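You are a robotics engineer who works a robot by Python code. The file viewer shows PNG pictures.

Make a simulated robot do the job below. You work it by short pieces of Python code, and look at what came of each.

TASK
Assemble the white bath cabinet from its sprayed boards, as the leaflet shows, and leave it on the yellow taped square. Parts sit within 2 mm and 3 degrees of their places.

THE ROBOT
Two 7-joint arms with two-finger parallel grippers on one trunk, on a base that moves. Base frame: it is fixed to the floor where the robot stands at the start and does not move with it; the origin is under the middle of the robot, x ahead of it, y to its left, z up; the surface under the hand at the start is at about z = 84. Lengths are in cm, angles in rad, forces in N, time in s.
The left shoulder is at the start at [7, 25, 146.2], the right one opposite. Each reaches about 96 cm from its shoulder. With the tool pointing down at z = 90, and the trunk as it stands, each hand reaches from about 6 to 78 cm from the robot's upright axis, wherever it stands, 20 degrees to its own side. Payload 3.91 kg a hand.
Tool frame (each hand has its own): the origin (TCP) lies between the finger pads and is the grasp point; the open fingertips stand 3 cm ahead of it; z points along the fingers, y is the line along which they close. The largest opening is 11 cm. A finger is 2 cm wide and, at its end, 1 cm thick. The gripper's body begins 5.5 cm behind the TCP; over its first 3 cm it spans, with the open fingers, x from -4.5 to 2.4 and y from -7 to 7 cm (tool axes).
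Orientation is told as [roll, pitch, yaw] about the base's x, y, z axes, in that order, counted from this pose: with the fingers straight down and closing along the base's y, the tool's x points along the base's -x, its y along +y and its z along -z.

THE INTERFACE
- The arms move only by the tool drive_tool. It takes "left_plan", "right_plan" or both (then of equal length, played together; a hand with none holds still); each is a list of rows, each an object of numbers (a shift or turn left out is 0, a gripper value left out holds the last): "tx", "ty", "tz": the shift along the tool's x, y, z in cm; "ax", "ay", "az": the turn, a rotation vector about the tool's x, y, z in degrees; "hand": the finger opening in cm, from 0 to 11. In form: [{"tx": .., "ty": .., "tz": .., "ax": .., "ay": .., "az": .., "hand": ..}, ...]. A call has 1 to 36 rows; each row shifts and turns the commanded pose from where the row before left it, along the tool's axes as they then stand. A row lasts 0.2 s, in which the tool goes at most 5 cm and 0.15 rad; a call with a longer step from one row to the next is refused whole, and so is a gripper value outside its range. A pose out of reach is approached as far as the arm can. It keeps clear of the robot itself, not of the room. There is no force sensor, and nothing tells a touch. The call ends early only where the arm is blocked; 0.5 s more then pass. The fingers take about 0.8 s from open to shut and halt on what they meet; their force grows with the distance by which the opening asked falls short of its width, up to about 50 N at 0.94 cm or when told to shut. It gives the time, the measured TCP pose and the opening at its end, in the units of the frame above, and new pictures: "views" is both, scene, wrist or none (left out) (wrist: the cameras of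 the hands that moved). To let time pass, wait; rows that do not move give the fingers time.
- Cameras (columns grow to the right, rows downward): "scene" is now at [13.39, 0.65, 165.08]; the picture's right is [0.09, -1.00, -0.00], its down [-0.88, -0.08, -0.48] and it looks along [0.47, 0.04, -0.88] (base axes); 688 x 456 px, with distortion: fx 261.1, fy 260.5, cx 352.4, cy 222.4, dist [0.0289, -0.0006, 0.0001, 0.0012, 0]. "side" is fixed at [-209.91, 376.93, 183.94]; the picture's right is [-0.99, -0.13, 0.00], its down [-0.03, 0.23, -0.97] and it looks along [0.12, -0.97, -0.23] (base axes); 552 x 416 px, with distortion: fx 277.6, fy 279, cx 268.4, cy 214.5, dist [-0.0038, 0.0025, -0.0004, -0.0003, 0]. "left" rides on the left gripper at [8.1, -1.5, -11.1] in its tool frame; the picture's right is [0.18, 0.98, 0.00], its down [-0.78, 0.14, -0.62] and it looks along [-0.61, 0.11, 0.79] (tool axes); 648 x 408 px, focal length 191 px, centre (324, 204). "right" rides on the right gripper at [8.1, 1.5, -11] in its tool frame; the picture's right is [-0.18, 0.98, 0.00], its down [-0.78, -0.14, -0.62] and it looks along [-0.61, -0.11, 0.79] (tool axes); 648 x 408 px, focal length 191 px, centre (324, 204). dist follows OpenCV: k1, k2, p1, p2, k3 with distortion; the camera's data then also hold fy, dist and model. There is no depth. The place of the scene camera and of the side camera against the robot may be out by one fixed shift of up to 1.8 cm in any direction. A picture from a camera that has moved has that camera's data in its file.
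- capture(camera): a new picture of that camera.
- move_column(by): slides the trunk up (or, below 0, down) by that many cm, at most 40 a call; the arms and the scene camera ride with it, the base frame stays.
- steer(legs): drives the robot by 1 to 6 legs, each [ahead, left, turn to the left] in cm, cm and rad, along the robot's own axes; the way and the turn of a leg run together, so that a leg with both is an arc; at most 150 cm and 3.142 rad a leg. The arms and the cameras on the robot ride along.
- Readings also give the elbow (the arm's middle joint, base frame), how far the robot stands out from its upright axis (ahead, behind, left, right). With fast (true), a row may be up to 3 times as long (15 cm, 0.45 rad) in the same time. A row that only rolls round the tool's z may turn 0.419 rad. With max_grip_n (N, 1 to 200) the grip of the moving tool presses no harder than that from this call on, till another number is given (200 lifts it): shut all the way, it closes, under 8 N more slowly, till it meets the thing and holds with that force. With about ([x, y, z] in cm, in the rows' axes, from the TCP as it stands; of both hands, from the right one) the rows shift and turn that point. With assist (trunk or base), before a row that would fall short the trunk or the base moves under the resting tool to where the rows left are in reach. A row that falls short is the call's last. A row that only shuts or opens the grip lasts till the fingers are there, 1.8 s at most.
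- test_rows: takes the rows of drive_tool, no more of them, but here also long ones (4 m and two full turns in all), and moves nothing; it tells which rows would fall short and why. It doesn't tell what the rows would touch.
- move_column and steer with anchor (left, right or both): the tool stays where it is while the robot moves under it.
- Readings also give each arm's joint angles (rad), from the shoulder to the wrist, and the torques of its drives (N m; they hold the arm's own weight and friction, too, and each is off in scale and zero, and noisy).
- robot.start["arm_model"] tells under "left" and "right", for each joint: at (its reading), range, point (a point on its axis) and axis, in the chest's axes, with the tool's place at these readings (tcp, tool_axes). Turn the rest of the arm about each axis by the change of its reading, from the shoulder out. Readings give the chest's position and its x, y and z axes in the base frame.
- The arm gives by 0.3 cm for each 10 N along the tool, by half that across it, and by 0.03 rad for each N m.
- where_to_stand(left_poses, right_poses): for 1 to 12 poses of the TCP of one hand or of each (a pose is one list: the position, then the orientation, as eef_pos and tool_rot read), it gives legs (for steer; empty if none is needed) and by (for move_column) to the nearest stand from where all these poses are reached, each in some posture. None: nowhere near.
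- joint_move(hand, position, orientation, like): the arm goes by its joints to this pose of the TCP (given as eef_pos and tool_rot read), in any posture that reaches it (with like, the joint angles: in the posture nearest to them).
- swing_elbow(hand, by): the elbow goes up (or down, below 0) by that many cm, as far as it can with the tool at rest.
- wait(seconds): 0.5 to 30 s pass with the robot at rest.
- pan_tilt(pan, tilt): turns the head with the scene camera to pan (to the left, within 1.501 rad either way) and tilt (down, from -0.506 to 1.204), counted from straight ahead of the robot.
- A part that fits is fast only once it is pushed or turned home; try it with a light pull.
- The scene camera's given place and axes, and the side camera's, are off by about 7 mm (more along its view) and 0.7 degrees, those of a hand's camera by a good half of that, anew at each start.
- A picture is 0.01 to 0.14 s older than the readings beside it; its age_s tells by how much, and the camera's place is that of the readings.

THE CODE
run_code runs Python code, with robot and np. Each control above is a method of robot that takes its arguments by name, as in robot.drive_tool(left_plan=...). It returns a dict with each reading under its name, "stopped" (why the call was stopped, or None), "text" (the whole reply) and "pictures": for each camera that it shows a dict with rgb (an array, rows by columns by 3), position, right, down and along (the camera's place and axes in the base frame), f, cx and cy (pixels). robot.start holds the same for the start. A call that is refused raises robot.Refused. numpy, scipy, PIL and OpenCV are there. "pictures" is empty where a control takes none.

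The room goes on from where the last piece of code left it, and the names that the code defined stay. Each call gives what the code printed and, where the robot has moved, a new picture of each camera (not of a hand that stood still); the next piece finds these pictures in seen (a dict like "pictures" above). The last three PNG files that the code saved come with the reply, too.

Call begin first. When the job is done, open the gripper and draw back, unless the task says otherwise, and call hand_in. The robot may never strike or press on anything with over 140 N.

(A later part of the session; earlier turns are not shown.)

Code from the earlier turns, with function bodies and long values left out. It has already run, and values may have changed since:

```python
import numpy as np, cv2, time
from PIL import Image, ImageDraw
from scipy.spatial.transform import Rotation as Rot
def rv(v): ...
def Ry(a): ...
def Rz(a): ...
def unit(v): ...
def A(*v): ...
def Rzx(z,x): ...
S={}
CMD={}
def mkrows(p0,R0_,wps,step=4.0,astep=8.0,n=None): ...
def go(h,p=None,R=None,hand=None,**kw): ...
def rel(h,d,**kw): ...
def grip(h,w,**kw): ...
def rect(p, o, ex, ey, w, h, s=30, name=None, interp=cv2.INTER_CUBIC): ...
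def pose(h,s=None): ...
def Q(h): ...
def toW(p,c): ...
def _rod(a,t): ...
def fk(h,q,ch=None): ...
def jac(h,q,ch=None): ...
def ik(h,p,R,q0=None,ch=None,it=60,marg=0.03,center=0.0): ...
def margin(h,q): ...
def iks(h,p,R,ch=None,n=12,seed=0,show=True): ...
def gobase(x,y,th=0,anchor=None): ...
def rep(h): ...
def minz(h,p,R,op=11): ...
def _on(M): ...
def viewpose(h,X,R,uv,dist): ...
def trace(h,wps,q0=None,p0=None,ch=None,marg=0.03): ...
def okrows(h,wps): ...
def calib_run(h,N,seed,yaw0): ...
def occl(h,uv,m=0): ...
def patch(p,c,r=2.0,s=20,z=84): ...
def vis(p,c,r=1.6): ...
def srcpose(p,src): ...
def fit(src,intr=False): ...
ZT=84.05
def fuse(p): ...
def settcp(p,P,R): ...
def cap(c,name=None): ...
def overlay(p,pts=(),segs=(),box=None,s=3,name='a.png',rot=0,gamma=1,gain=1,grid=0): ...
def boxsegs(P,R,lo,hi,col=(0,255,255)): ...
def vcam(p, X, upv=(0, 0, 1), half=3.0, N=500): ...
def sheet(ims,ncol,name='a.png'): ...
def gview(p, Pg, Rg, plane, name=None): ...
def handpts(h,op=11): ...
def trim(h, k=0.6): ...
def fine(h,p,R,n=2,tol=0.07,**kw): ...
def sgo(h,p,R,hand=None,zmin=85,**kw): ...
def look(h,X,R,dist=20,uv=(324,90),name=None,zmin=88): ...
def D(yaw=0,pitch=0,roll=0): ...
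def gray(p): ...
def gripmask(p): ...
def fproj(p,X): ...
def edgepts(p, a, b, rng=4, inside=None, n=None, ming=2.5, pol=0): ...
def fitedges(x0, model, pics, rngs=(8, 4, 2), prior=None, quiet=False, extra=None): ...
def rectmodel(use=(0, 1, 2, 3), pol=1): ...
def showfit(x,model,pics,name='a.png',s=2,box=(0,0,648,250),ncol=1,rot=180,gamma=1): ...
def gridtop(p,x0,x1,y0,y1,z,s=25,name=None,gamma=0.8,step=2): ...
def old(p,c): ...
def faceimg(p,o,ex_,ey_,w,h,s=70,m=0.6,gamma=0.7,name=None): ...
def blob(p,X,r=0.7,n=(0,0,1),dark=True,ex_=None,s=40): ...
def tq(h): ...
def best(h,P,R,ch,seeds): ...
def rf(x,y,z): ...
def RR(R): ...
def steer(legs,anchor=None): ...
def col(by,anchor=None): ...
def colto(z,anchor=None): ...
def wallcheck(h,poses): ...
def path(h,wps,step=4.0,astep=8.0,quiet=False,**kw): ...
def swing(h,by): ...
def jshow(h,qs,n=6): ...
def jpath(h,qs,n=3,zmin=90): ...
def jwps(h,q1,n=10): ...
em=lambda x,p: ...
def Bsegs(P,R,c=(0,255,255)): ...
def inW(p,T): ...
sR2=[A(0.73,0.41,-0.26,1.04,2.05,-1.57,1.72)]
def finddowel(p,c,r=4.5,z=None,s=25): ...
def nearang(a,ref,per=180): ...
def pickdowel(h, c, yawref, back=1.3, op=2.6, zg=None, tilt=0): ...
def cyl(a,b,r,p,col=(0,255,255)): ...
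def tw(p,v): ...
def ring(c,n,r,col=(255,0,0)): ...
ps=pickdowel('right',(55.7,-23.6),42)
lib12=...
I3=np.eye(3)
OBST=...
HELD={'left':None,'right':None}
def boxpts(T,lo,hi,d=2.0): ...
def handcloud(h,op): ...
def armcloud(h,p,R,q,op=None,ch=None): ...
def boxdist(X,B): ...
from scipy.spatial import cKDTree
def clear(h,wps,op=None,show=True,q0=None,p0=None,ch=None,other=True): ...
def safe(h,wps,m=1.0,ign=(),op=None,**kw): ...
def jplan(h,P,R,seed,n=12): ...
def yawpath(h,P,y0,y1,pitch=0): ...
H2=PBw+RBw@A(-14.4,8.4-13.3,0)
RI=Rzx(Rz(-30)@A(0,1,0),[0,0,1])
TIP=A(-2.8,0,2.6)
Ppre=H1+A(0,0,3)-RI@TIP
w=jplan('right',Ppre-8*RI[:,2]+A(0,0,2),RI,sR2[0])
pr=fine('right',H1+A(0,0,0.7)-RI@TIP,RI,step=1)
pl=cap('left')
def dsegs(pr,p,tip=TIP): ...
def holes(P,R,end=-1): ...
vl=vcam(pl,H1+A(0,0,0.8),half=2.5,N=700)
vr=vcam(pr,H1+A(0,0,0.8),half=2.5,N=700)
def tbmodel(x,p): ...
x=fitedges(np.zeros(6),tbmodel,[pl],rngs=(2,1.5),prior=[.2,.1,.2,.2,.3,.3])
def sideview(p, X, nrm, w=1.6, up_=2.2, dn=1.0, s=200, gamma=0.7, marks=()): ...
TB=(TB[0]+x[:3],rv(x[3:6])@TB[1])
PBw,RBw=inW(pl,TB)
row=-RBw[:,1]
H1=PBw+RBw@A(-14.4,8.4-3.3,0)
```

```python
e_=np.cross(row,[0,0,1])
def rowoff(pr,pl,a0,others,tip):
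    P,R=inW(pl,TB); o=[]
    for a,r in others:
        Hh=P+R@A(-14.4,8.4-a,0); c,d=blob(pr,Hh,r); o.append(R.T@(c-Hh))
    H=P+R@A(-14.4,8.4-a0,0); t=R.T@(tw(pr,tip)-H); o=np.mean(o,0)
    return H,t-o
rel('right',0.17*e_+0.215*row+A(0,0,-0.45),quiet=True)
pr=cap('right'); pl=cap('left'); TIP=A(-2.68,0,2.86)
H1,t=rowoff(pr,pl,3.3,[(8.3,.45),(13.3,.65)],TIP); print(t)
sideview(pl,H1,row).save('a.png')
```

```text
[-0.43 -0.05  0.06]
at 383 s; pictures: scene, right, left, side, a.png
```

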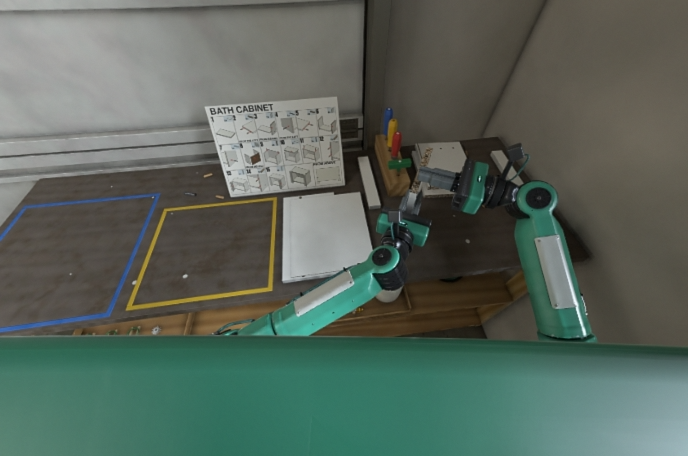

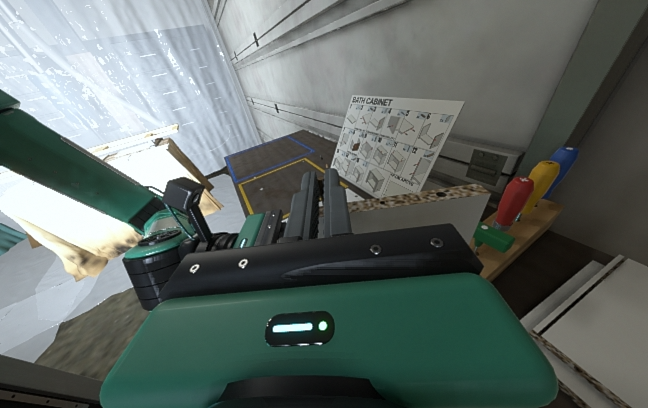

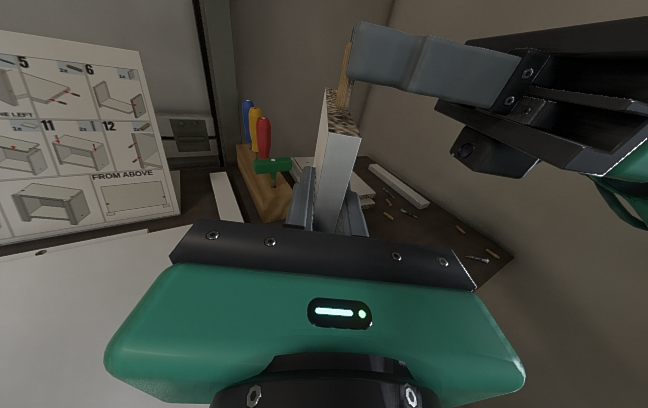

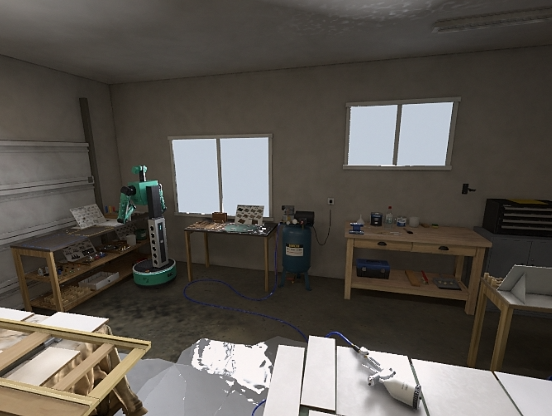

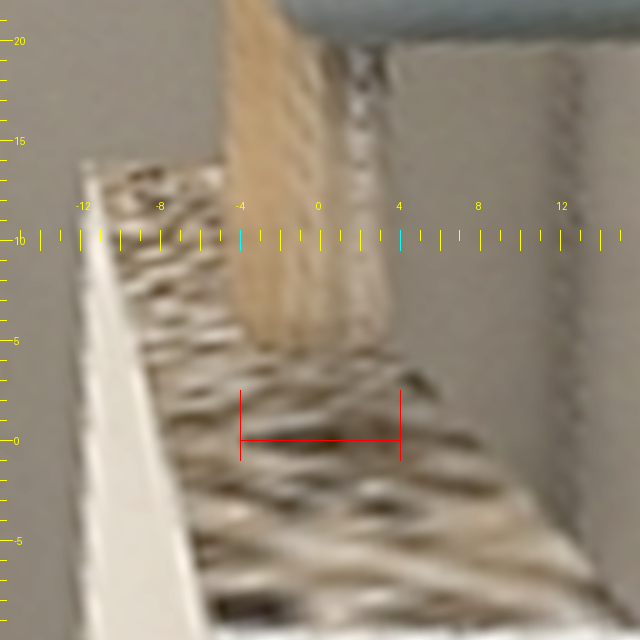

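```python
def force(h,t0):
    J=jac(h,Q(h))[0].copy(); J[:3]/=100; dt=tq(h)-t0
    return np.linalg.lstsq(J[:3].T[:4],dt[:4],rcond=None)[0]
rel('right',0.04*e_-0.04*row+A(0,0,-0.2),quiet=True)
t0=tq('right'); ims=[]; e0=cap('right')['tcp'][0]-CMD['right'][0]
for k in range(4):
    rel('right',A(0,0,-0.3),quiet=True); pr=cap('right'); pl=cap('left')
    de=pr['tcp'][0]-CMD['right'][0]-e0; print(k,pr['tcp'][0],de,force('right',t0),S['right_opening'])
    ims.append(sideview(pl,H1,row,s=120))
    if de[2]>0.35: break
sheet(ims,4)
```

```text
0 [ 51.43   8.14 115.41] [0.03 0.02 0.26] [-0.04 -0.1   0.16] 0.63
1 [ 51.4    7.95 115.13] [-0.   -0.17  0.28] [1.33 0.63 0.5 ] 0.63
2 [ 51.42   8.11 114.97] [ 0.02 -0.01  0.42] [-0.52 -0.7  -2.66] 0.63
at 386 s; pictures: scene, right, left, side, a.png
```

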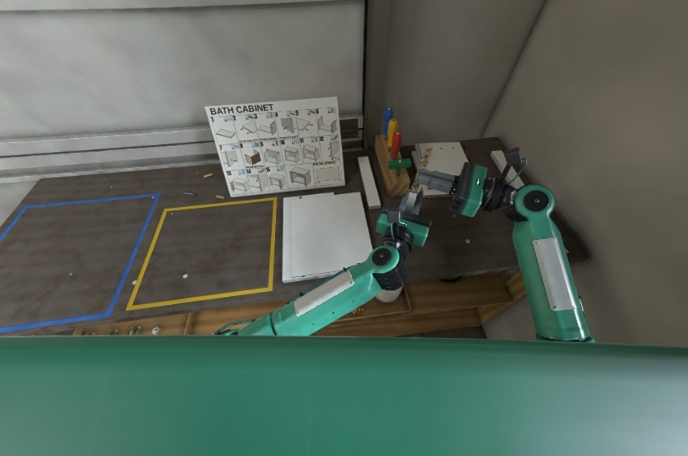

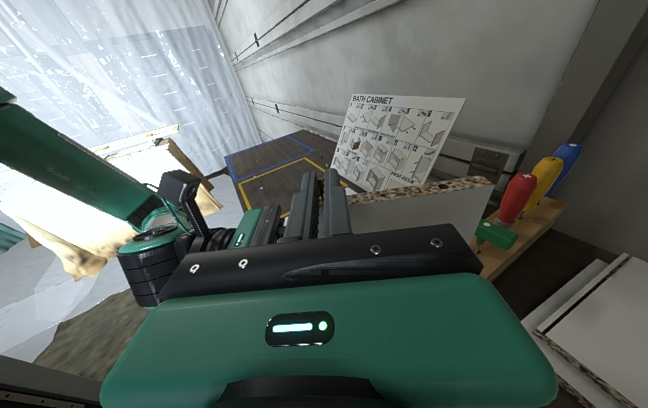

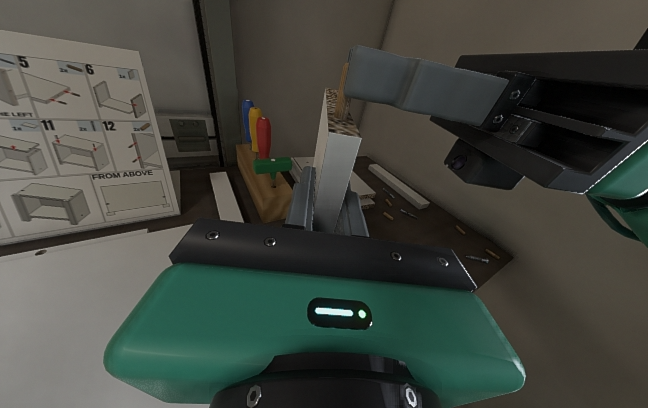

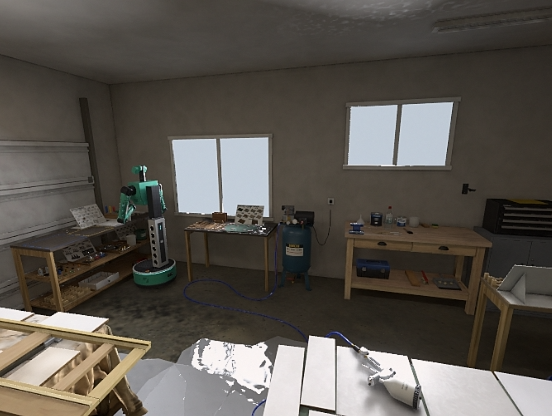

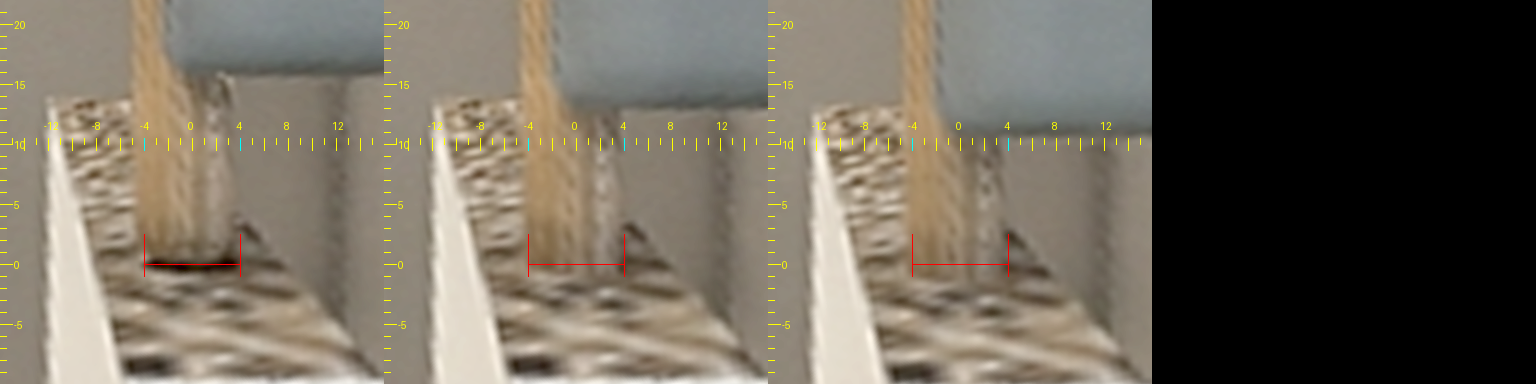

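```python
ims=[]
for k in range(4):
    rel('right',A(0,0,-0.3),quiet=True); pr=cap('right'); pl=cap('left')
    de=pr['tcp'][0]-CMD['right'][0]-e0; F=force('right',t0); print(k,pr['tcp'][0],de,F,S['right_opening'])
    ims.append(sideview(pl,H1,row,s=120))
    if de[2]>0.9: break
sheet(ims,4)
```

```text
0 [ 51.25   8.14 114.84] [-0.15  0.01  0.59] [-0.25 -0.71 -8.22] 0.63
1 [ 51.33   8.11 114.7 ] [-0.06 -0.01  0.75] [  1.4   -0.22 -11.36] 0.63
2 [ 51.29   8.18 114.5 ] [-0.11  0.06  0.85] [  0.75  -0.19 -16.46] 0.63
3 [ 51.31   8.15 114.23] [-0.09  0.03  0.88] [  0.06   0.63 -20.38] 0.63
at 388 s; pictures: scene, right, left, side, a.png
```

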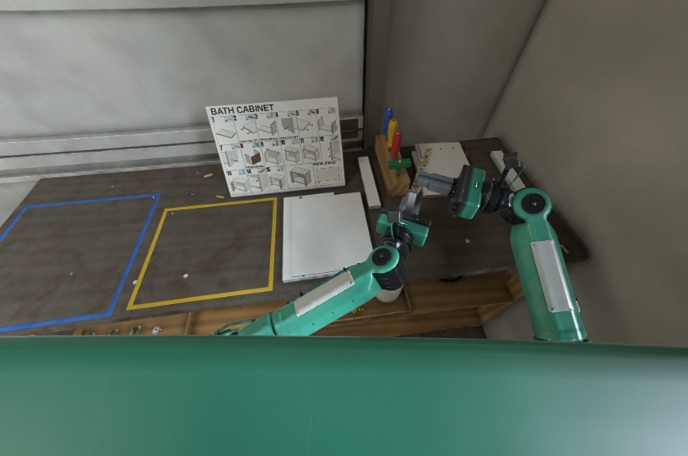

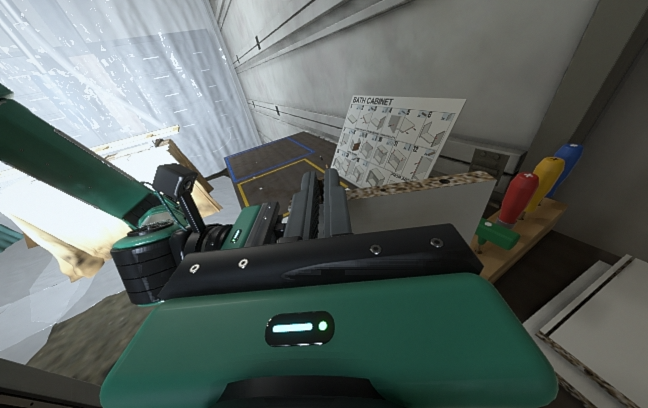

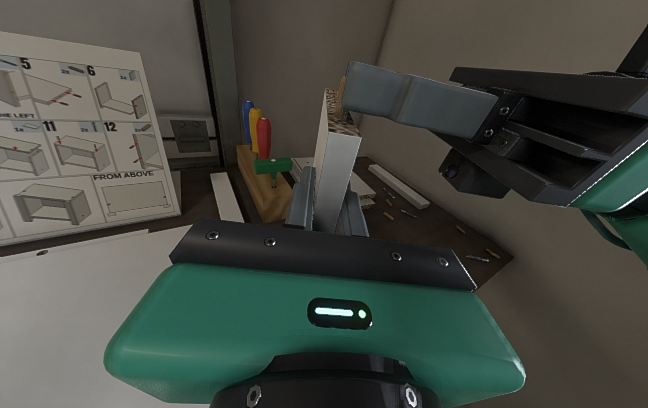

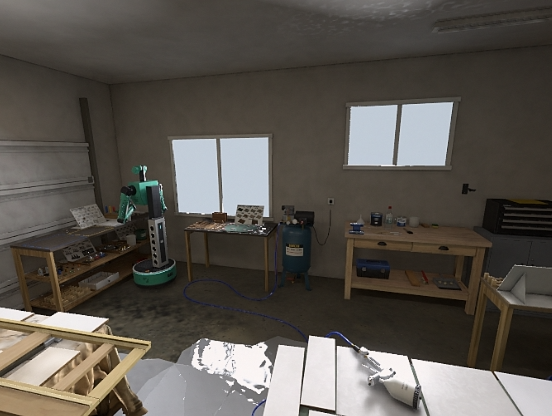

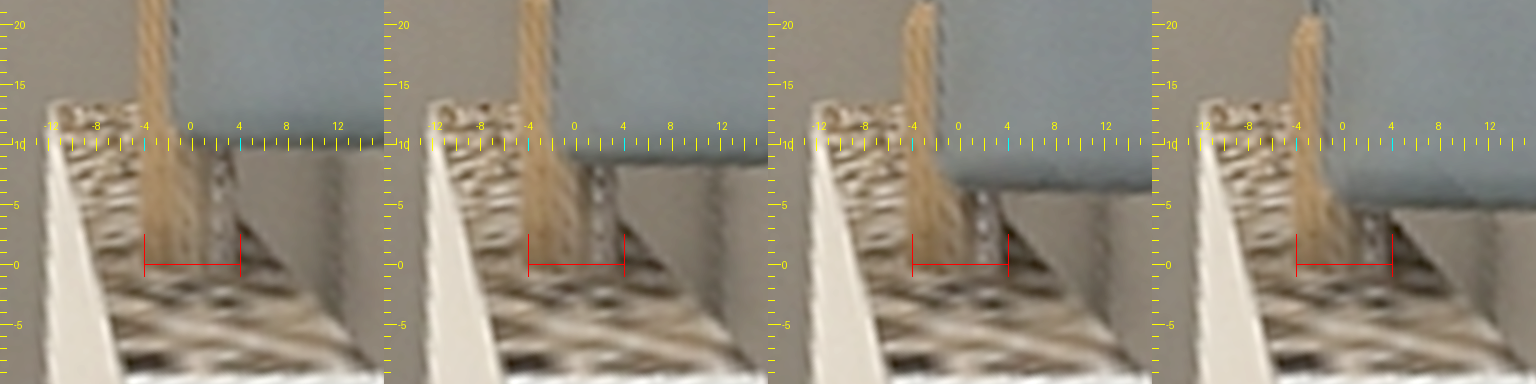

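```python
rel('right',A(0,0,0.65),quiet=True); grip('right',2.4)
rel('right',A(0,0,2.3),step=1,quiet=True); grip('right',0)
pl=cap('left'); ims=[sideview(pl,H1,row,s=100,up_=2.8)]
pr=fine('right',H1+A(0,0,1+2.35)-0.0*RI[:,2],RI,step=1,n=1)
rel('right',A(0,0,-0.2),quiet=True)
t0=tq('right'); e0=cap('right')['tcp'][0]-CMD['right'][0]
for k in range(9):
    rel('right',A(0,0,-0.4),step=0.2,quiet=True); pr=cap('right'); pl=cap('left')
    de=pr['tcp'][0]-CMD['right'][0]-e0; F=force('right',t0); print(k,'top %.2f'%(tw(pr,(-1,0,0))[2]-H1[2]),de,F)
    ims.append(sideview(pl,H1,row,s=100,up_=2.8))
    if F[2]<-55: break
sheet(ims,5)
```

```text
right opening 2.41
right opening 0.02
right fine [ 52.78  10.52 116.1 ] e [-0.02 -0.03  0.02] [-0.03 -0.13 -0.08]
0 top 1.96 [-0.02  0.03  0.21] [-0.27 -0.1  -4.89]
1 top 1.91 [0.03 0.13 0.55] [ -0.93   1.36 -16.06]
2 top 1.85 [ 0.03 -0.02  0.89] [ -2.53   0.97 -23.94]
3 top 1.56 [-0.    0.04  1.01] [ -2.36   0.57 -28.89]
4 top 1.32 [0.04 0.01 1.16] [  0.67  -1.3  -34.41]
5 top 1.06 [ 0.15 -0.06  1.3 ] [  1.85  -0.89 -39.55]
6 top 0.90 [0.03 0.13 1.55] [  1.87   1.24 -43.91]
7 top 0.78 [0.04 0.13 1.83] [ -0.84   1.76 -51.01]
8 top 0.79 [0.   0.05 2.23] [ -3.84  -0.73 -59.78]
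at 398 s; pictures: scene, right, left, side, a.png
```

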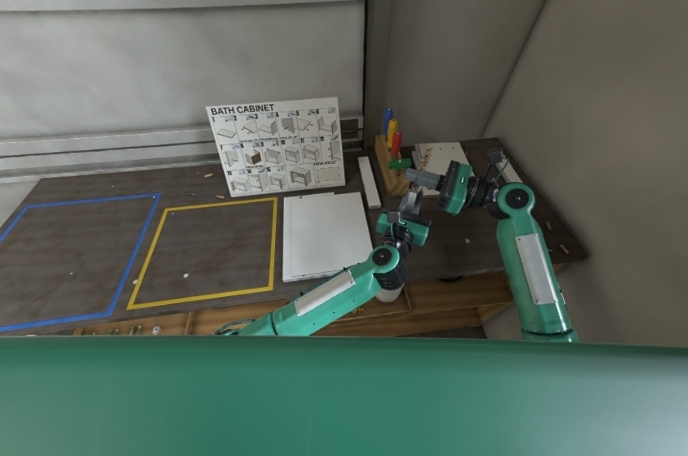

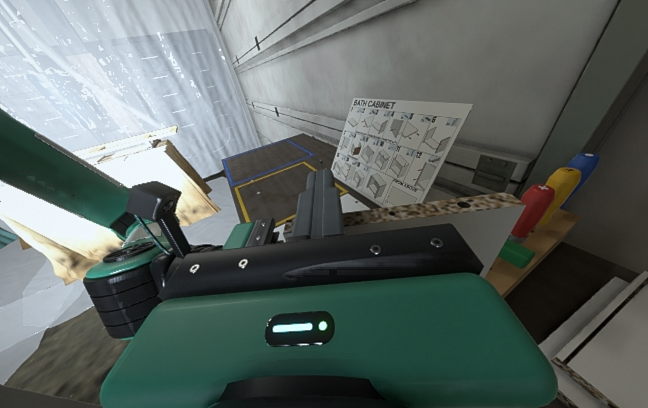

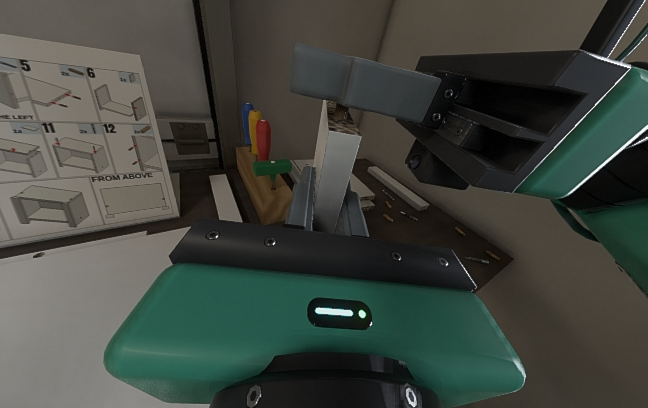

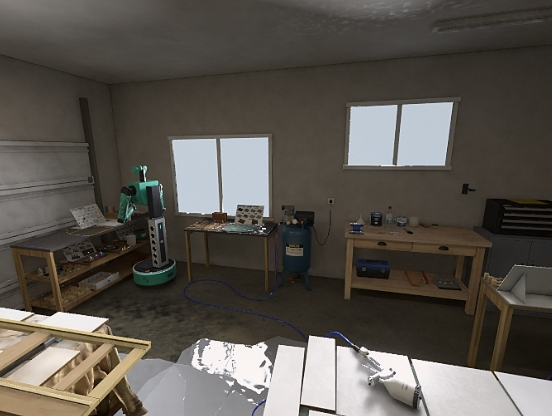

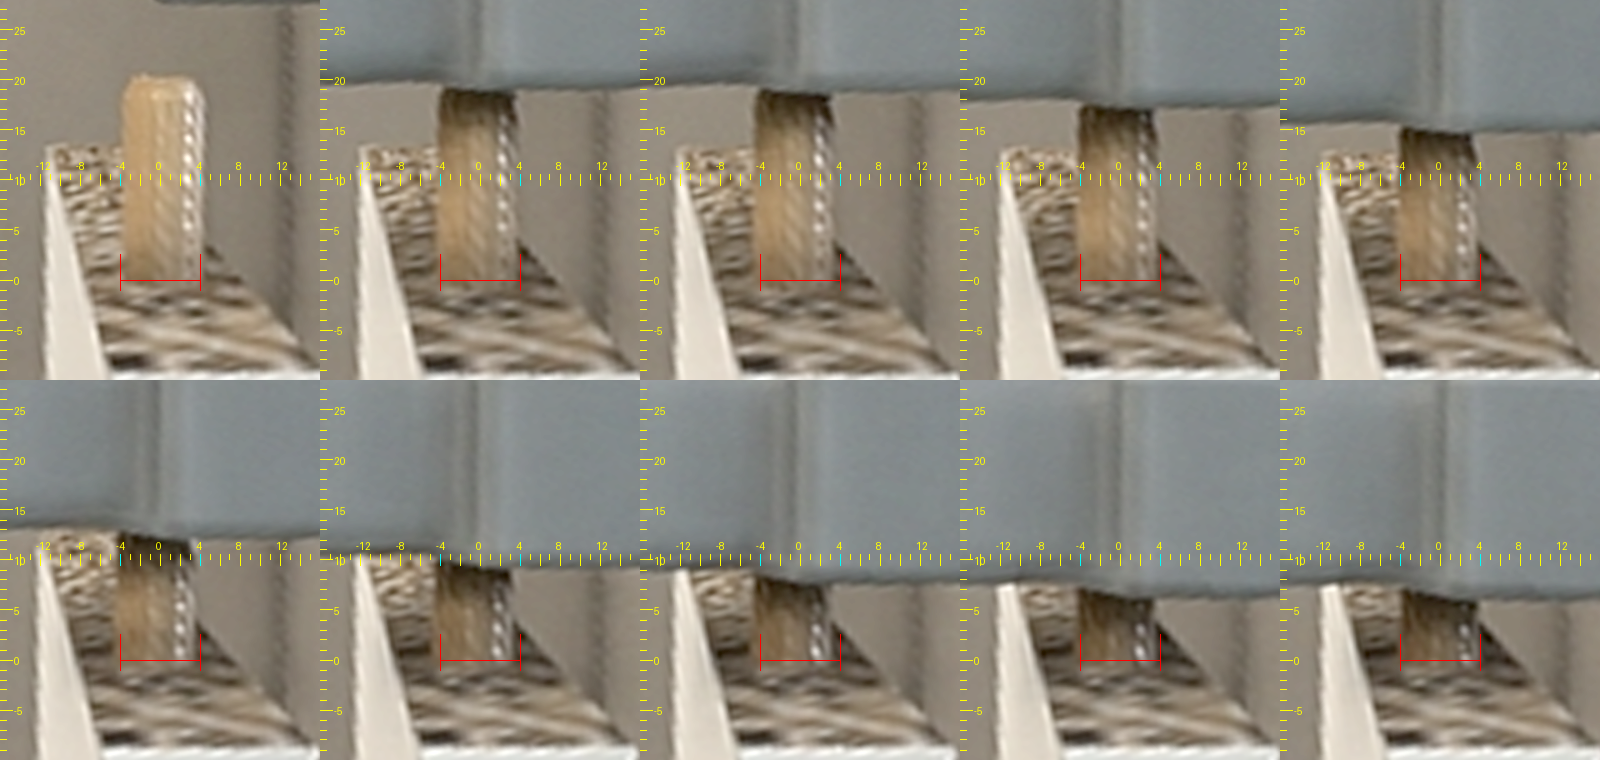

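```python
rel('right',A(0,0,5),step=1.0,quiet=True)
pl=cap('left'); H1=tw(inW(pl,TB),(-14.4,5.1,0)); i1=sideview(pl,H1,row,s=160)
safe('right',[(CMD['right'][0]-8*RI[:,2]+A(0,0,1),RI)],quiet=True)
pr=cap('right'); i2=overlay(pr,box=(250,120,460,230),s=4.6,name=None,gamma=.7)
w=jplan('right',A(62,-22,100),D(10,-10),A(0.75,0.5,-0.3,1.3,0.6,-1.7,0)); safe('right',w,m=2)
ps=pickdowel('right',(65.65,-22.2),10,zg=ZT+2.98)
i3=overlay(ps[0],segs=cyl(tw(ps[0],(0.2,0,2.62)),tw(ps[0],(-2.8,0,2.62)),.4,ps[0]),box=(270,140,380,240),s=4.5,name=None,gamma=.7)
sheet([i1,i3],2); i2.save('b.png')
```

```text
UNSAFE {'arm': 1.6, 'oheld': 0.2} every row is in reach
Traceback (most recent call last):
  File "code59", line 6, in <module>
    w=jplan('right',A(62,-22,100),D(10,-10),A(0.75,0.5,-0.3,1.3,0.6,-1.7,0)); safe('right',w,m=2)
                                                                              ~~~~^^^^^^^^^^^^^^^
RuntimeError: unsafe
at 400 s; pictures: scene, right, side
```

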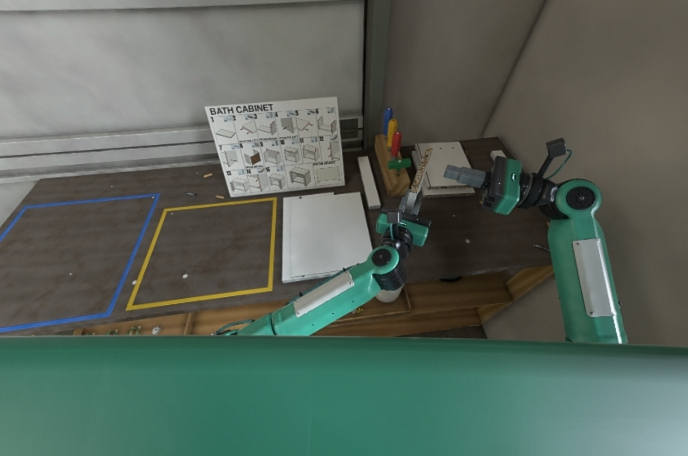

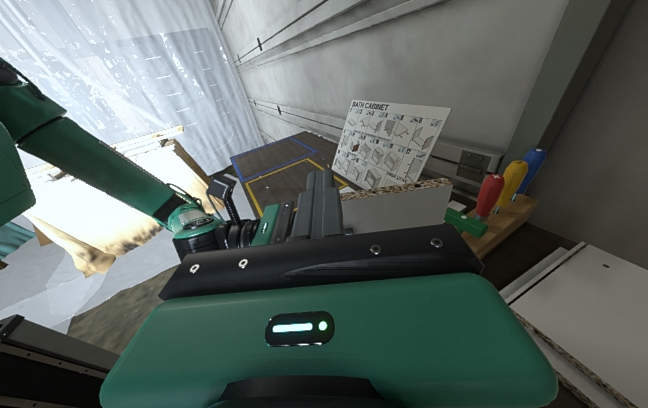

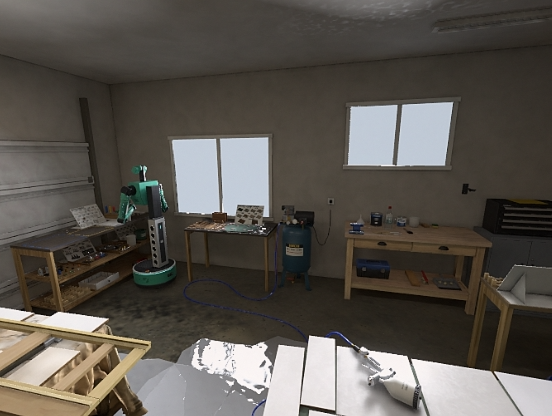

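```python
lib13=r'''
def oplan(h,pts,R,seed,n=12):
    # turns as the joints would, places along the polyline pts
    pts=[CMD[h][0]]+[np.array(p,float) for p in pts]; w=jplan(h,pts[-1],R,seed,n)
    L=np.r_[0,np.cumsum([np.linalg.norm(b-a)+1e-6 for a,b in zip(pts,pts[1:])])]; P=np.array(pts)
    return [(A(*[np.interp(L[-1]*(i+1)/n,L,P[:,k]) for k in range(3)]),w[i][1]) for i in range(n)]
def force(h,t0):
    J=jac(h,Q(h))[0].copy(); J[:3]/=100; dt=tq(h)-t0
    return np.linalg.lstsq(J[:3].T[:4],dt[:4],rcond=None)[0]
def tq(h): return np.array(S[h+'_joint torques'])
def press(h,d,n,stepcm,Fmax,ref=None,stop=None,cb=None,show=True):
    # steps along d till the force is reached; gives travel and force
    d=unit(d); t0=tq(h); p0=cap(h)['tcp'][0]; c0=CMD[h][0].copy(); log=[]
    for k in range(n):
        rel(h,d*stepcm,step=max(0.2,stepcm/2),quiet=True); p=cap(h); F=-force(h,t0)@d*-1
        tr=(p['tcp'][0]-p0)@d; lag=(CMD[h][0]-c0)@d-tr; log.append((round(float(tr),2),round(float(lag),2),round(float(F))))
        if cb: cb(p)
        if F>Fmax or lag>Fmax/20+0.3 or (stop is not None and tr>=stop): break
    if show: print('press (travel,lag,N)',log)
    return log
'''
open('lib13.py','w').write(lib13); exec(lib13)
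qdown=A(0.75,0.5,-0.3,1.3,0.6,-1.7,0)
safe('right',[(A(52,-12,118),RI)],quiet=True)
w=oplan('right',[A(58,-20,110)],D(10,-15),qdown); safe('right',w,m=2)
ps=pickdowel('right',(65.65,-22.2),10,zg=ZT+2.98)
i3=overlay(ps[0],segs=cyl(tw(ps[0],(0.2,0,2.62)),tw(ps[0],(-2.8,0,2.62)),.4,ps[0]),box=(270,140,380,240),s=4.5,name=None,gamma=.7)
sheet([i1,i3],2)
```

```text
right pos [ 58.05 -20.   110.11] err [ 0.05 -0.    0.11] aerr [ 0.25 -0.14 -0.01] open 0.02 q [ 0.73  0.86 -0.5   1.61  1.03 -1.65  0.04] elb [ 18. -27. 117.]
dowel [ 65.66 -22.19] -170.4 len 3.16
dowel [ 65.73 -22.32] -169.8 len 3.30
right fine [ 64.38 -22.49  87.95] e [-0.07  0.05  0.02] [ 0.16 -0.25 -0.07]
at [-0.2  -0.01  0.07]
right opening 0.63
held 0.63
at 415 s; pictures: scene, right, side, a.png
```

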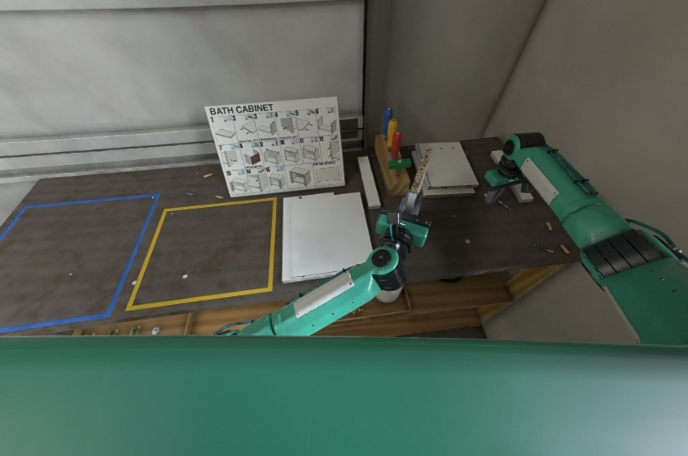

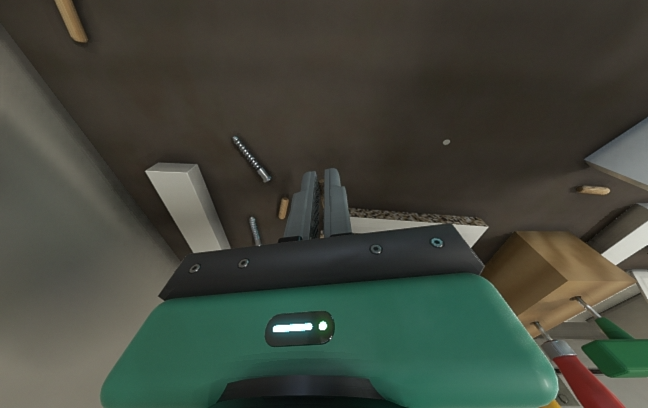

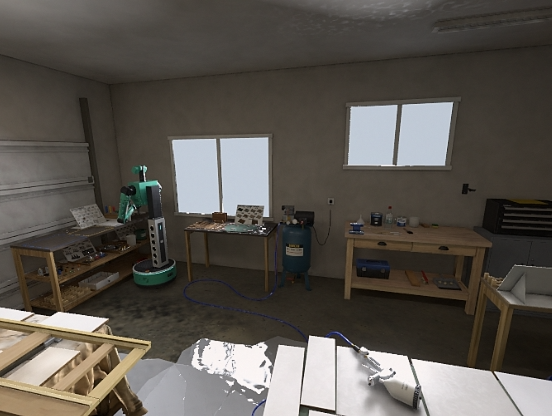

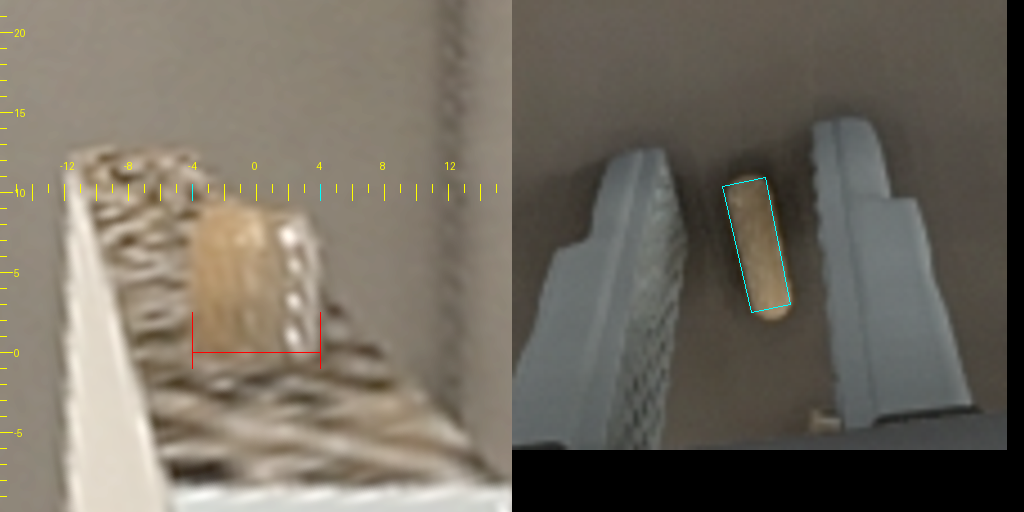

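```python
def refitTB(pl):
    global TB
    x=fitedges(np.zeros(6),tbmodel,[pl],rngs=(3,1.5),prior=[.2,.1,.2,.3,.5,.3]); TB=(TB[0]+x[:3],rv(x[3:6])@TB[1])
pl=cap('left'); refitTB(pl); PBw,RBw=inW(pl,TB); row=-RBw[:,1]; e_=unit(np.cross(row,[0,0,1]))
H2=PBw+RBw@A(-14.4,8.4-13.3,0); TIP=A(-2.85,0,2.8)
safe('right',[(A(60,-20,108),CMD['right'][1])],quiet=True)
w=oplan('right',[A(56,-14,118),H2+A(0,0,3)-RI@TIP-4*RI[:,2]],RI,sR2[0]); safe('right',w,m=1.5)
pr=fine('right',H2+A(0,0,0.6)-RI@TIP,RI,step=1.5); pl=cap('left')
H2,t=rowoff(pr,pl,13.3,[(8.3,.45)],TIP); print(t)
PBw,RBw=inW(pl,TB)
sheet([sideview(pl,H2,row,s=170),overlay(pr,segs=Bsegs(PBw,RBw)+holes(PBw,RBw),box=(190,140,420,280),s=4,name=None,gamma=.7)],2)
```

```text
fit [-0.086, 0.009, -0.122, 0.044, -0.97, -0.05] n 105 med 0.16
right pos [ 57.85  -0.15 118.59] err [-0.23  0.12  0.07] aerr [-0.   -0.33 -0.24] open 0.63 q [ 0.35  0.38  0.05  1.75  1.76 -1.22  2.14] elb [ 16. -12. 101.]
right fine [ 60.03   3.19 116.03] e [-0.05 -0.01 -0.09] [0.06 0.17 0.12]
[-0.55  0.06  0.18]
at 424 s; pictures: scene, right, left, side, a.png
```

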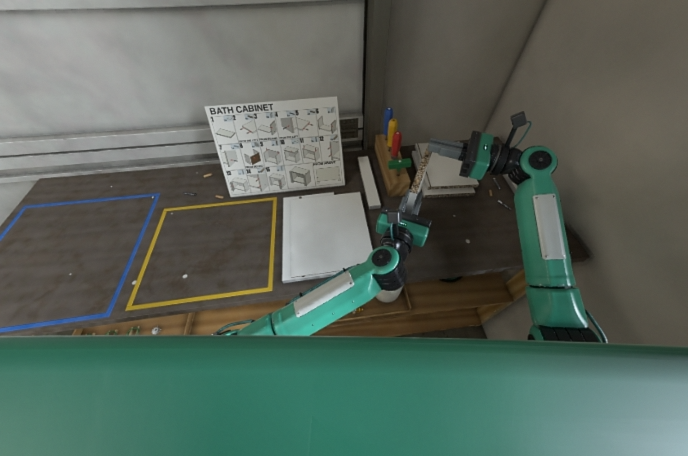

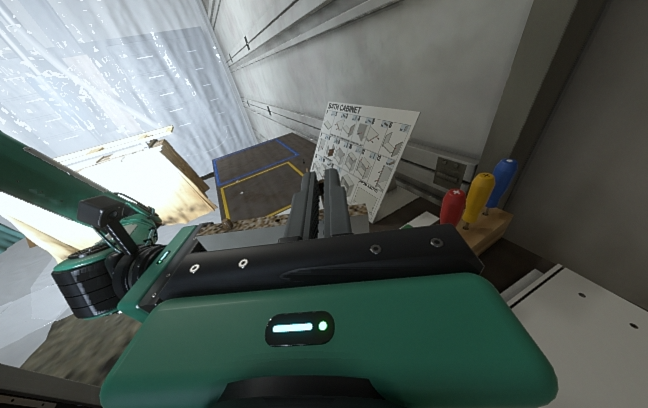

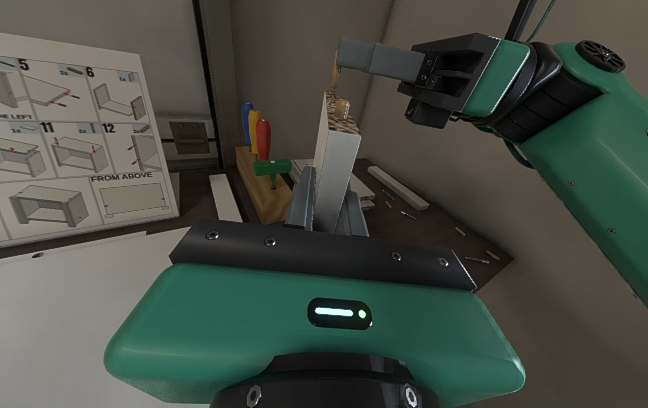

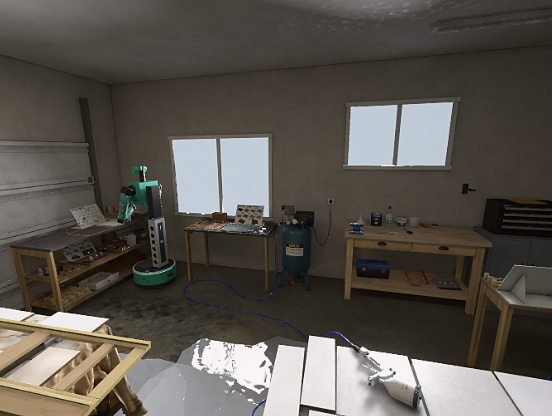

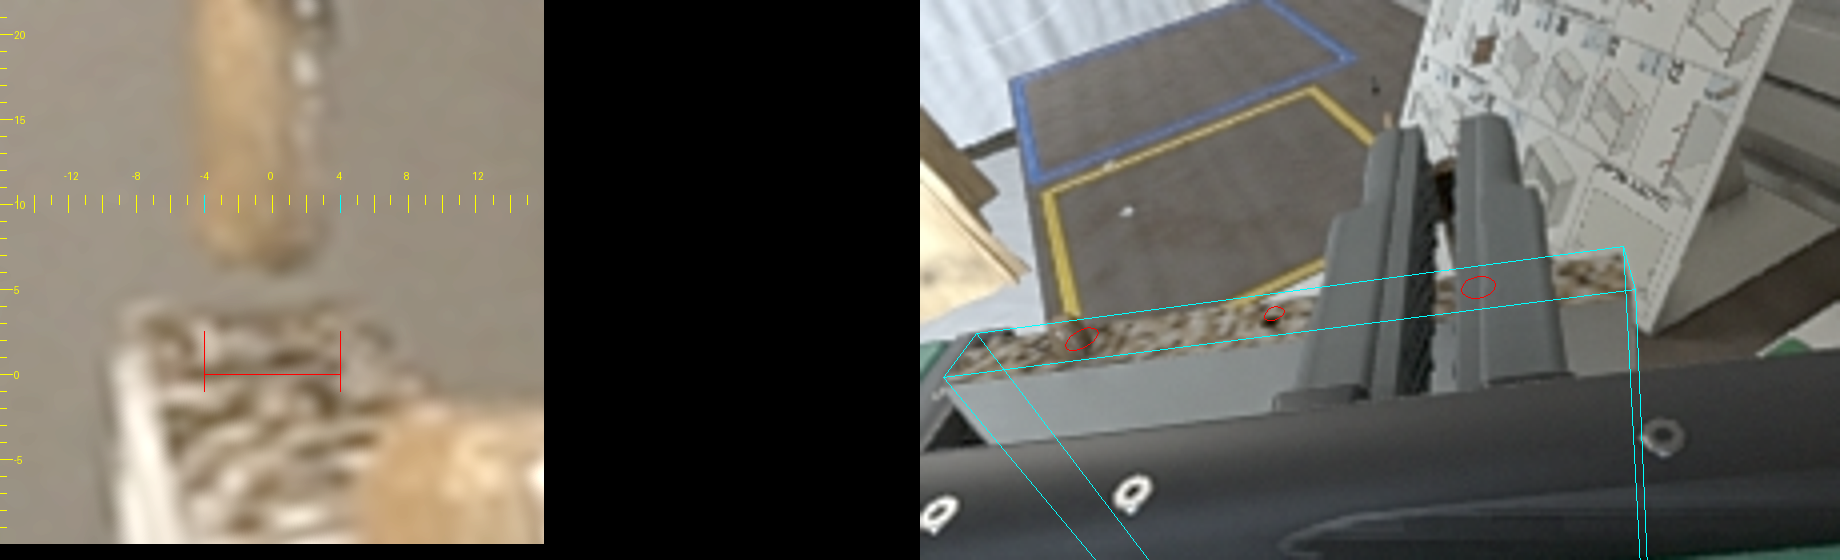

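```python
rel('right',0.08*e_+0.05*row+A(0,0,-0.35),quiet=True); pr=cap('right'); pl=cap('left')
H2,t=rowoff(pr,pl,13.3,[(8.3,.45)],TIP); print(t); ims=[sideview(pl,H2,row,s=100)]
log=press('right',(0,0,-1),7,0.3,17,stop=1.35,cb=lambda p:ims.append(sideview(cap('left'),H2,row,s=100)))
sheet(ims,4)
```

```text
[-0.34 -0.02  0.01]
press (travel,lag,N) [(0.35, -0.05, 0), (0.48, 0.12, 2), (0.75, 0.15, 6), (0.93, 0.27, 10), (1.08, 0.42, 14), (1.21, 0.59, 16), (1.37, 0.73, 20)]
at 429 s; pictures: scene, right, left, side, a.png
```

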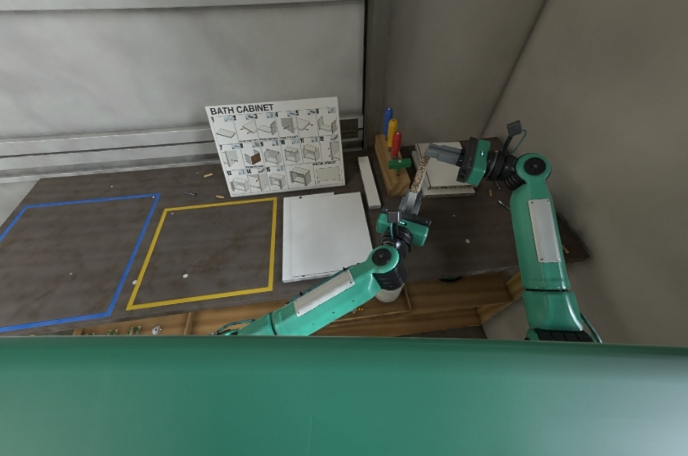

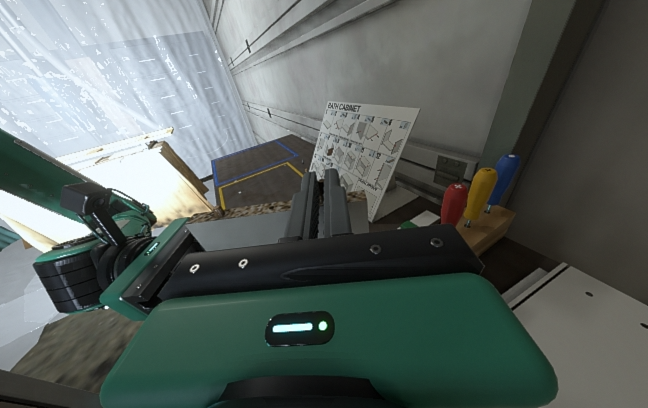

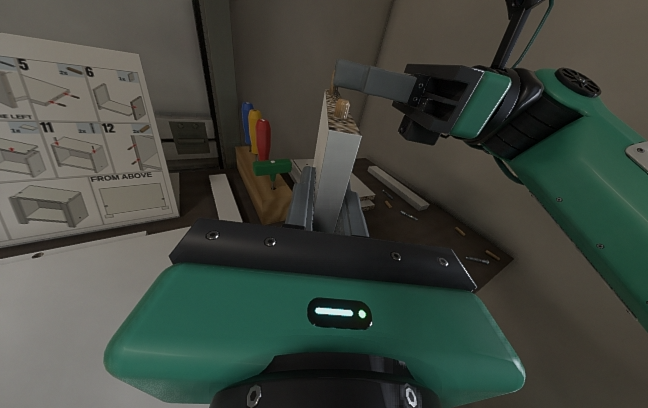

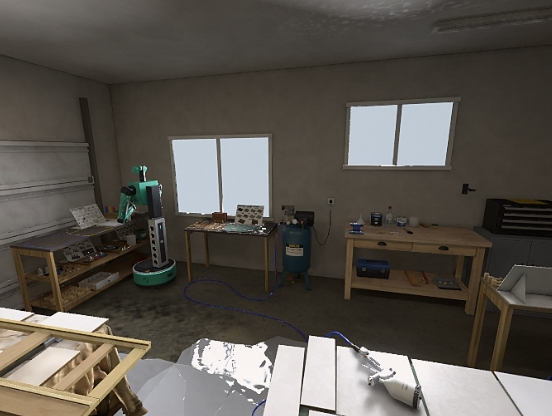

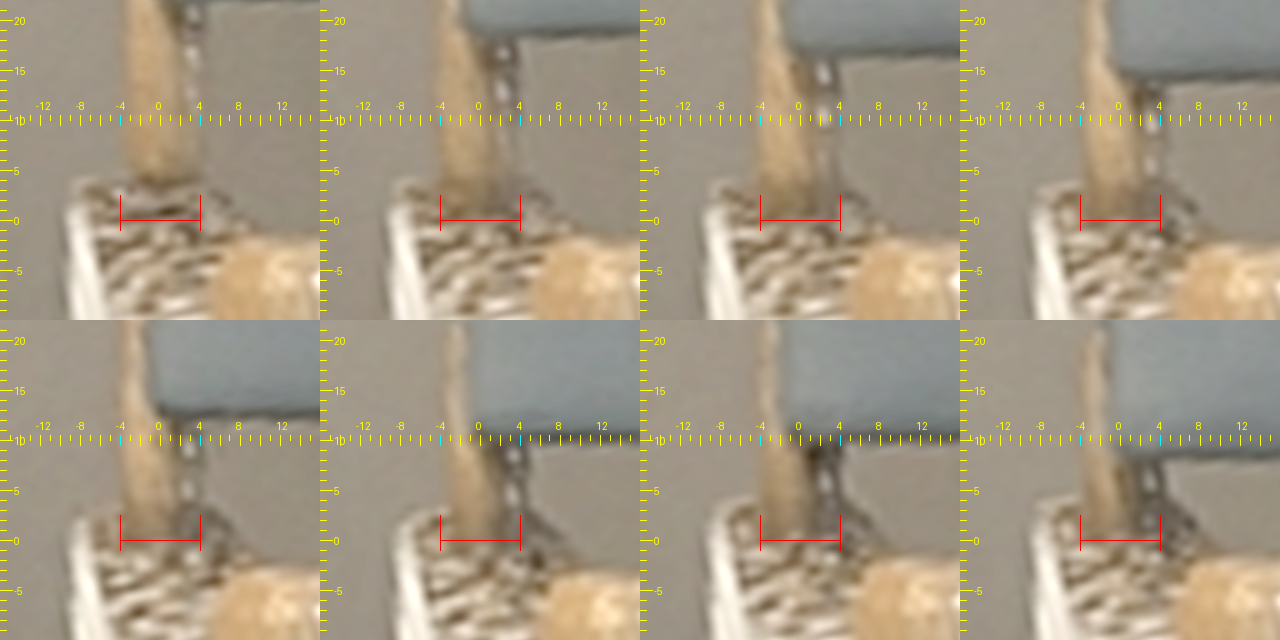

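```python
lib14=r'''
def drivehome(h,H,R,lag,ax=(0,0,1),Fmax=56):
    ax=unit(ax)
    rel(h,ax*max(lag-0.1,0),quiet=True); grip(h,2.4)
    rel(h,ax*2.4,step=1,quiet=True); grip(h,0)
    go(h,H+ax*3.55,R,step=1,quiet=True); fine(h,H+ax*3.3,R,step=1,n=1)
    log=press(h,-ax,12,0.4,Fmax); p=cap(h); print('finger over face %.2f'%((tw(p,(-1,0,0))-H)@ax))
    rel(h,ax*(log[-1][1]+2.5),step=0.8,quiet=True)
    return log
'''
open('lib14.py','w').write(lib14); exec(lib14)
drivehome('right',H2,RI,0.73)
pl=cap('left'); refitTB(pl); T=inW(pl,TB)
ims=[sideview(pl,tw(T,(-14.4,8.4-a,0)),row,s=140) for a in(3.3,13.3)]
safe('right',[(CMD['right'][0]-8*RI[:,2]+A(0,0,1),RI)],quiet=True)
sheet(ims,2)
```

```text
right opening 2.42
right opening 0.0
right fine [ 61.43   5.61 115.94] e [-0.1  -0.03 -0.02] [ 0.04 -0.1   0.09]
press (travel,lag,N) [(0.17, 0.23, 4), (0.26, 0.54, 12), (0.24, 0.96, 20), (0.47, 1.13, 25), (0.59, 1.41, 29), (0.87, 1.53, 35), (1.03, 1.77, 39), (1.32, 1.88, 43), (1.32, 2.28, 52), (1.35, 2.65, 64)]
finger over face 0.94
fit [0.108, -0.008, 0.07, -0.113, 0.492, 0.014] n 99 med 0.13
at 444 s; pictures: scene, right, left, side, a.png
```

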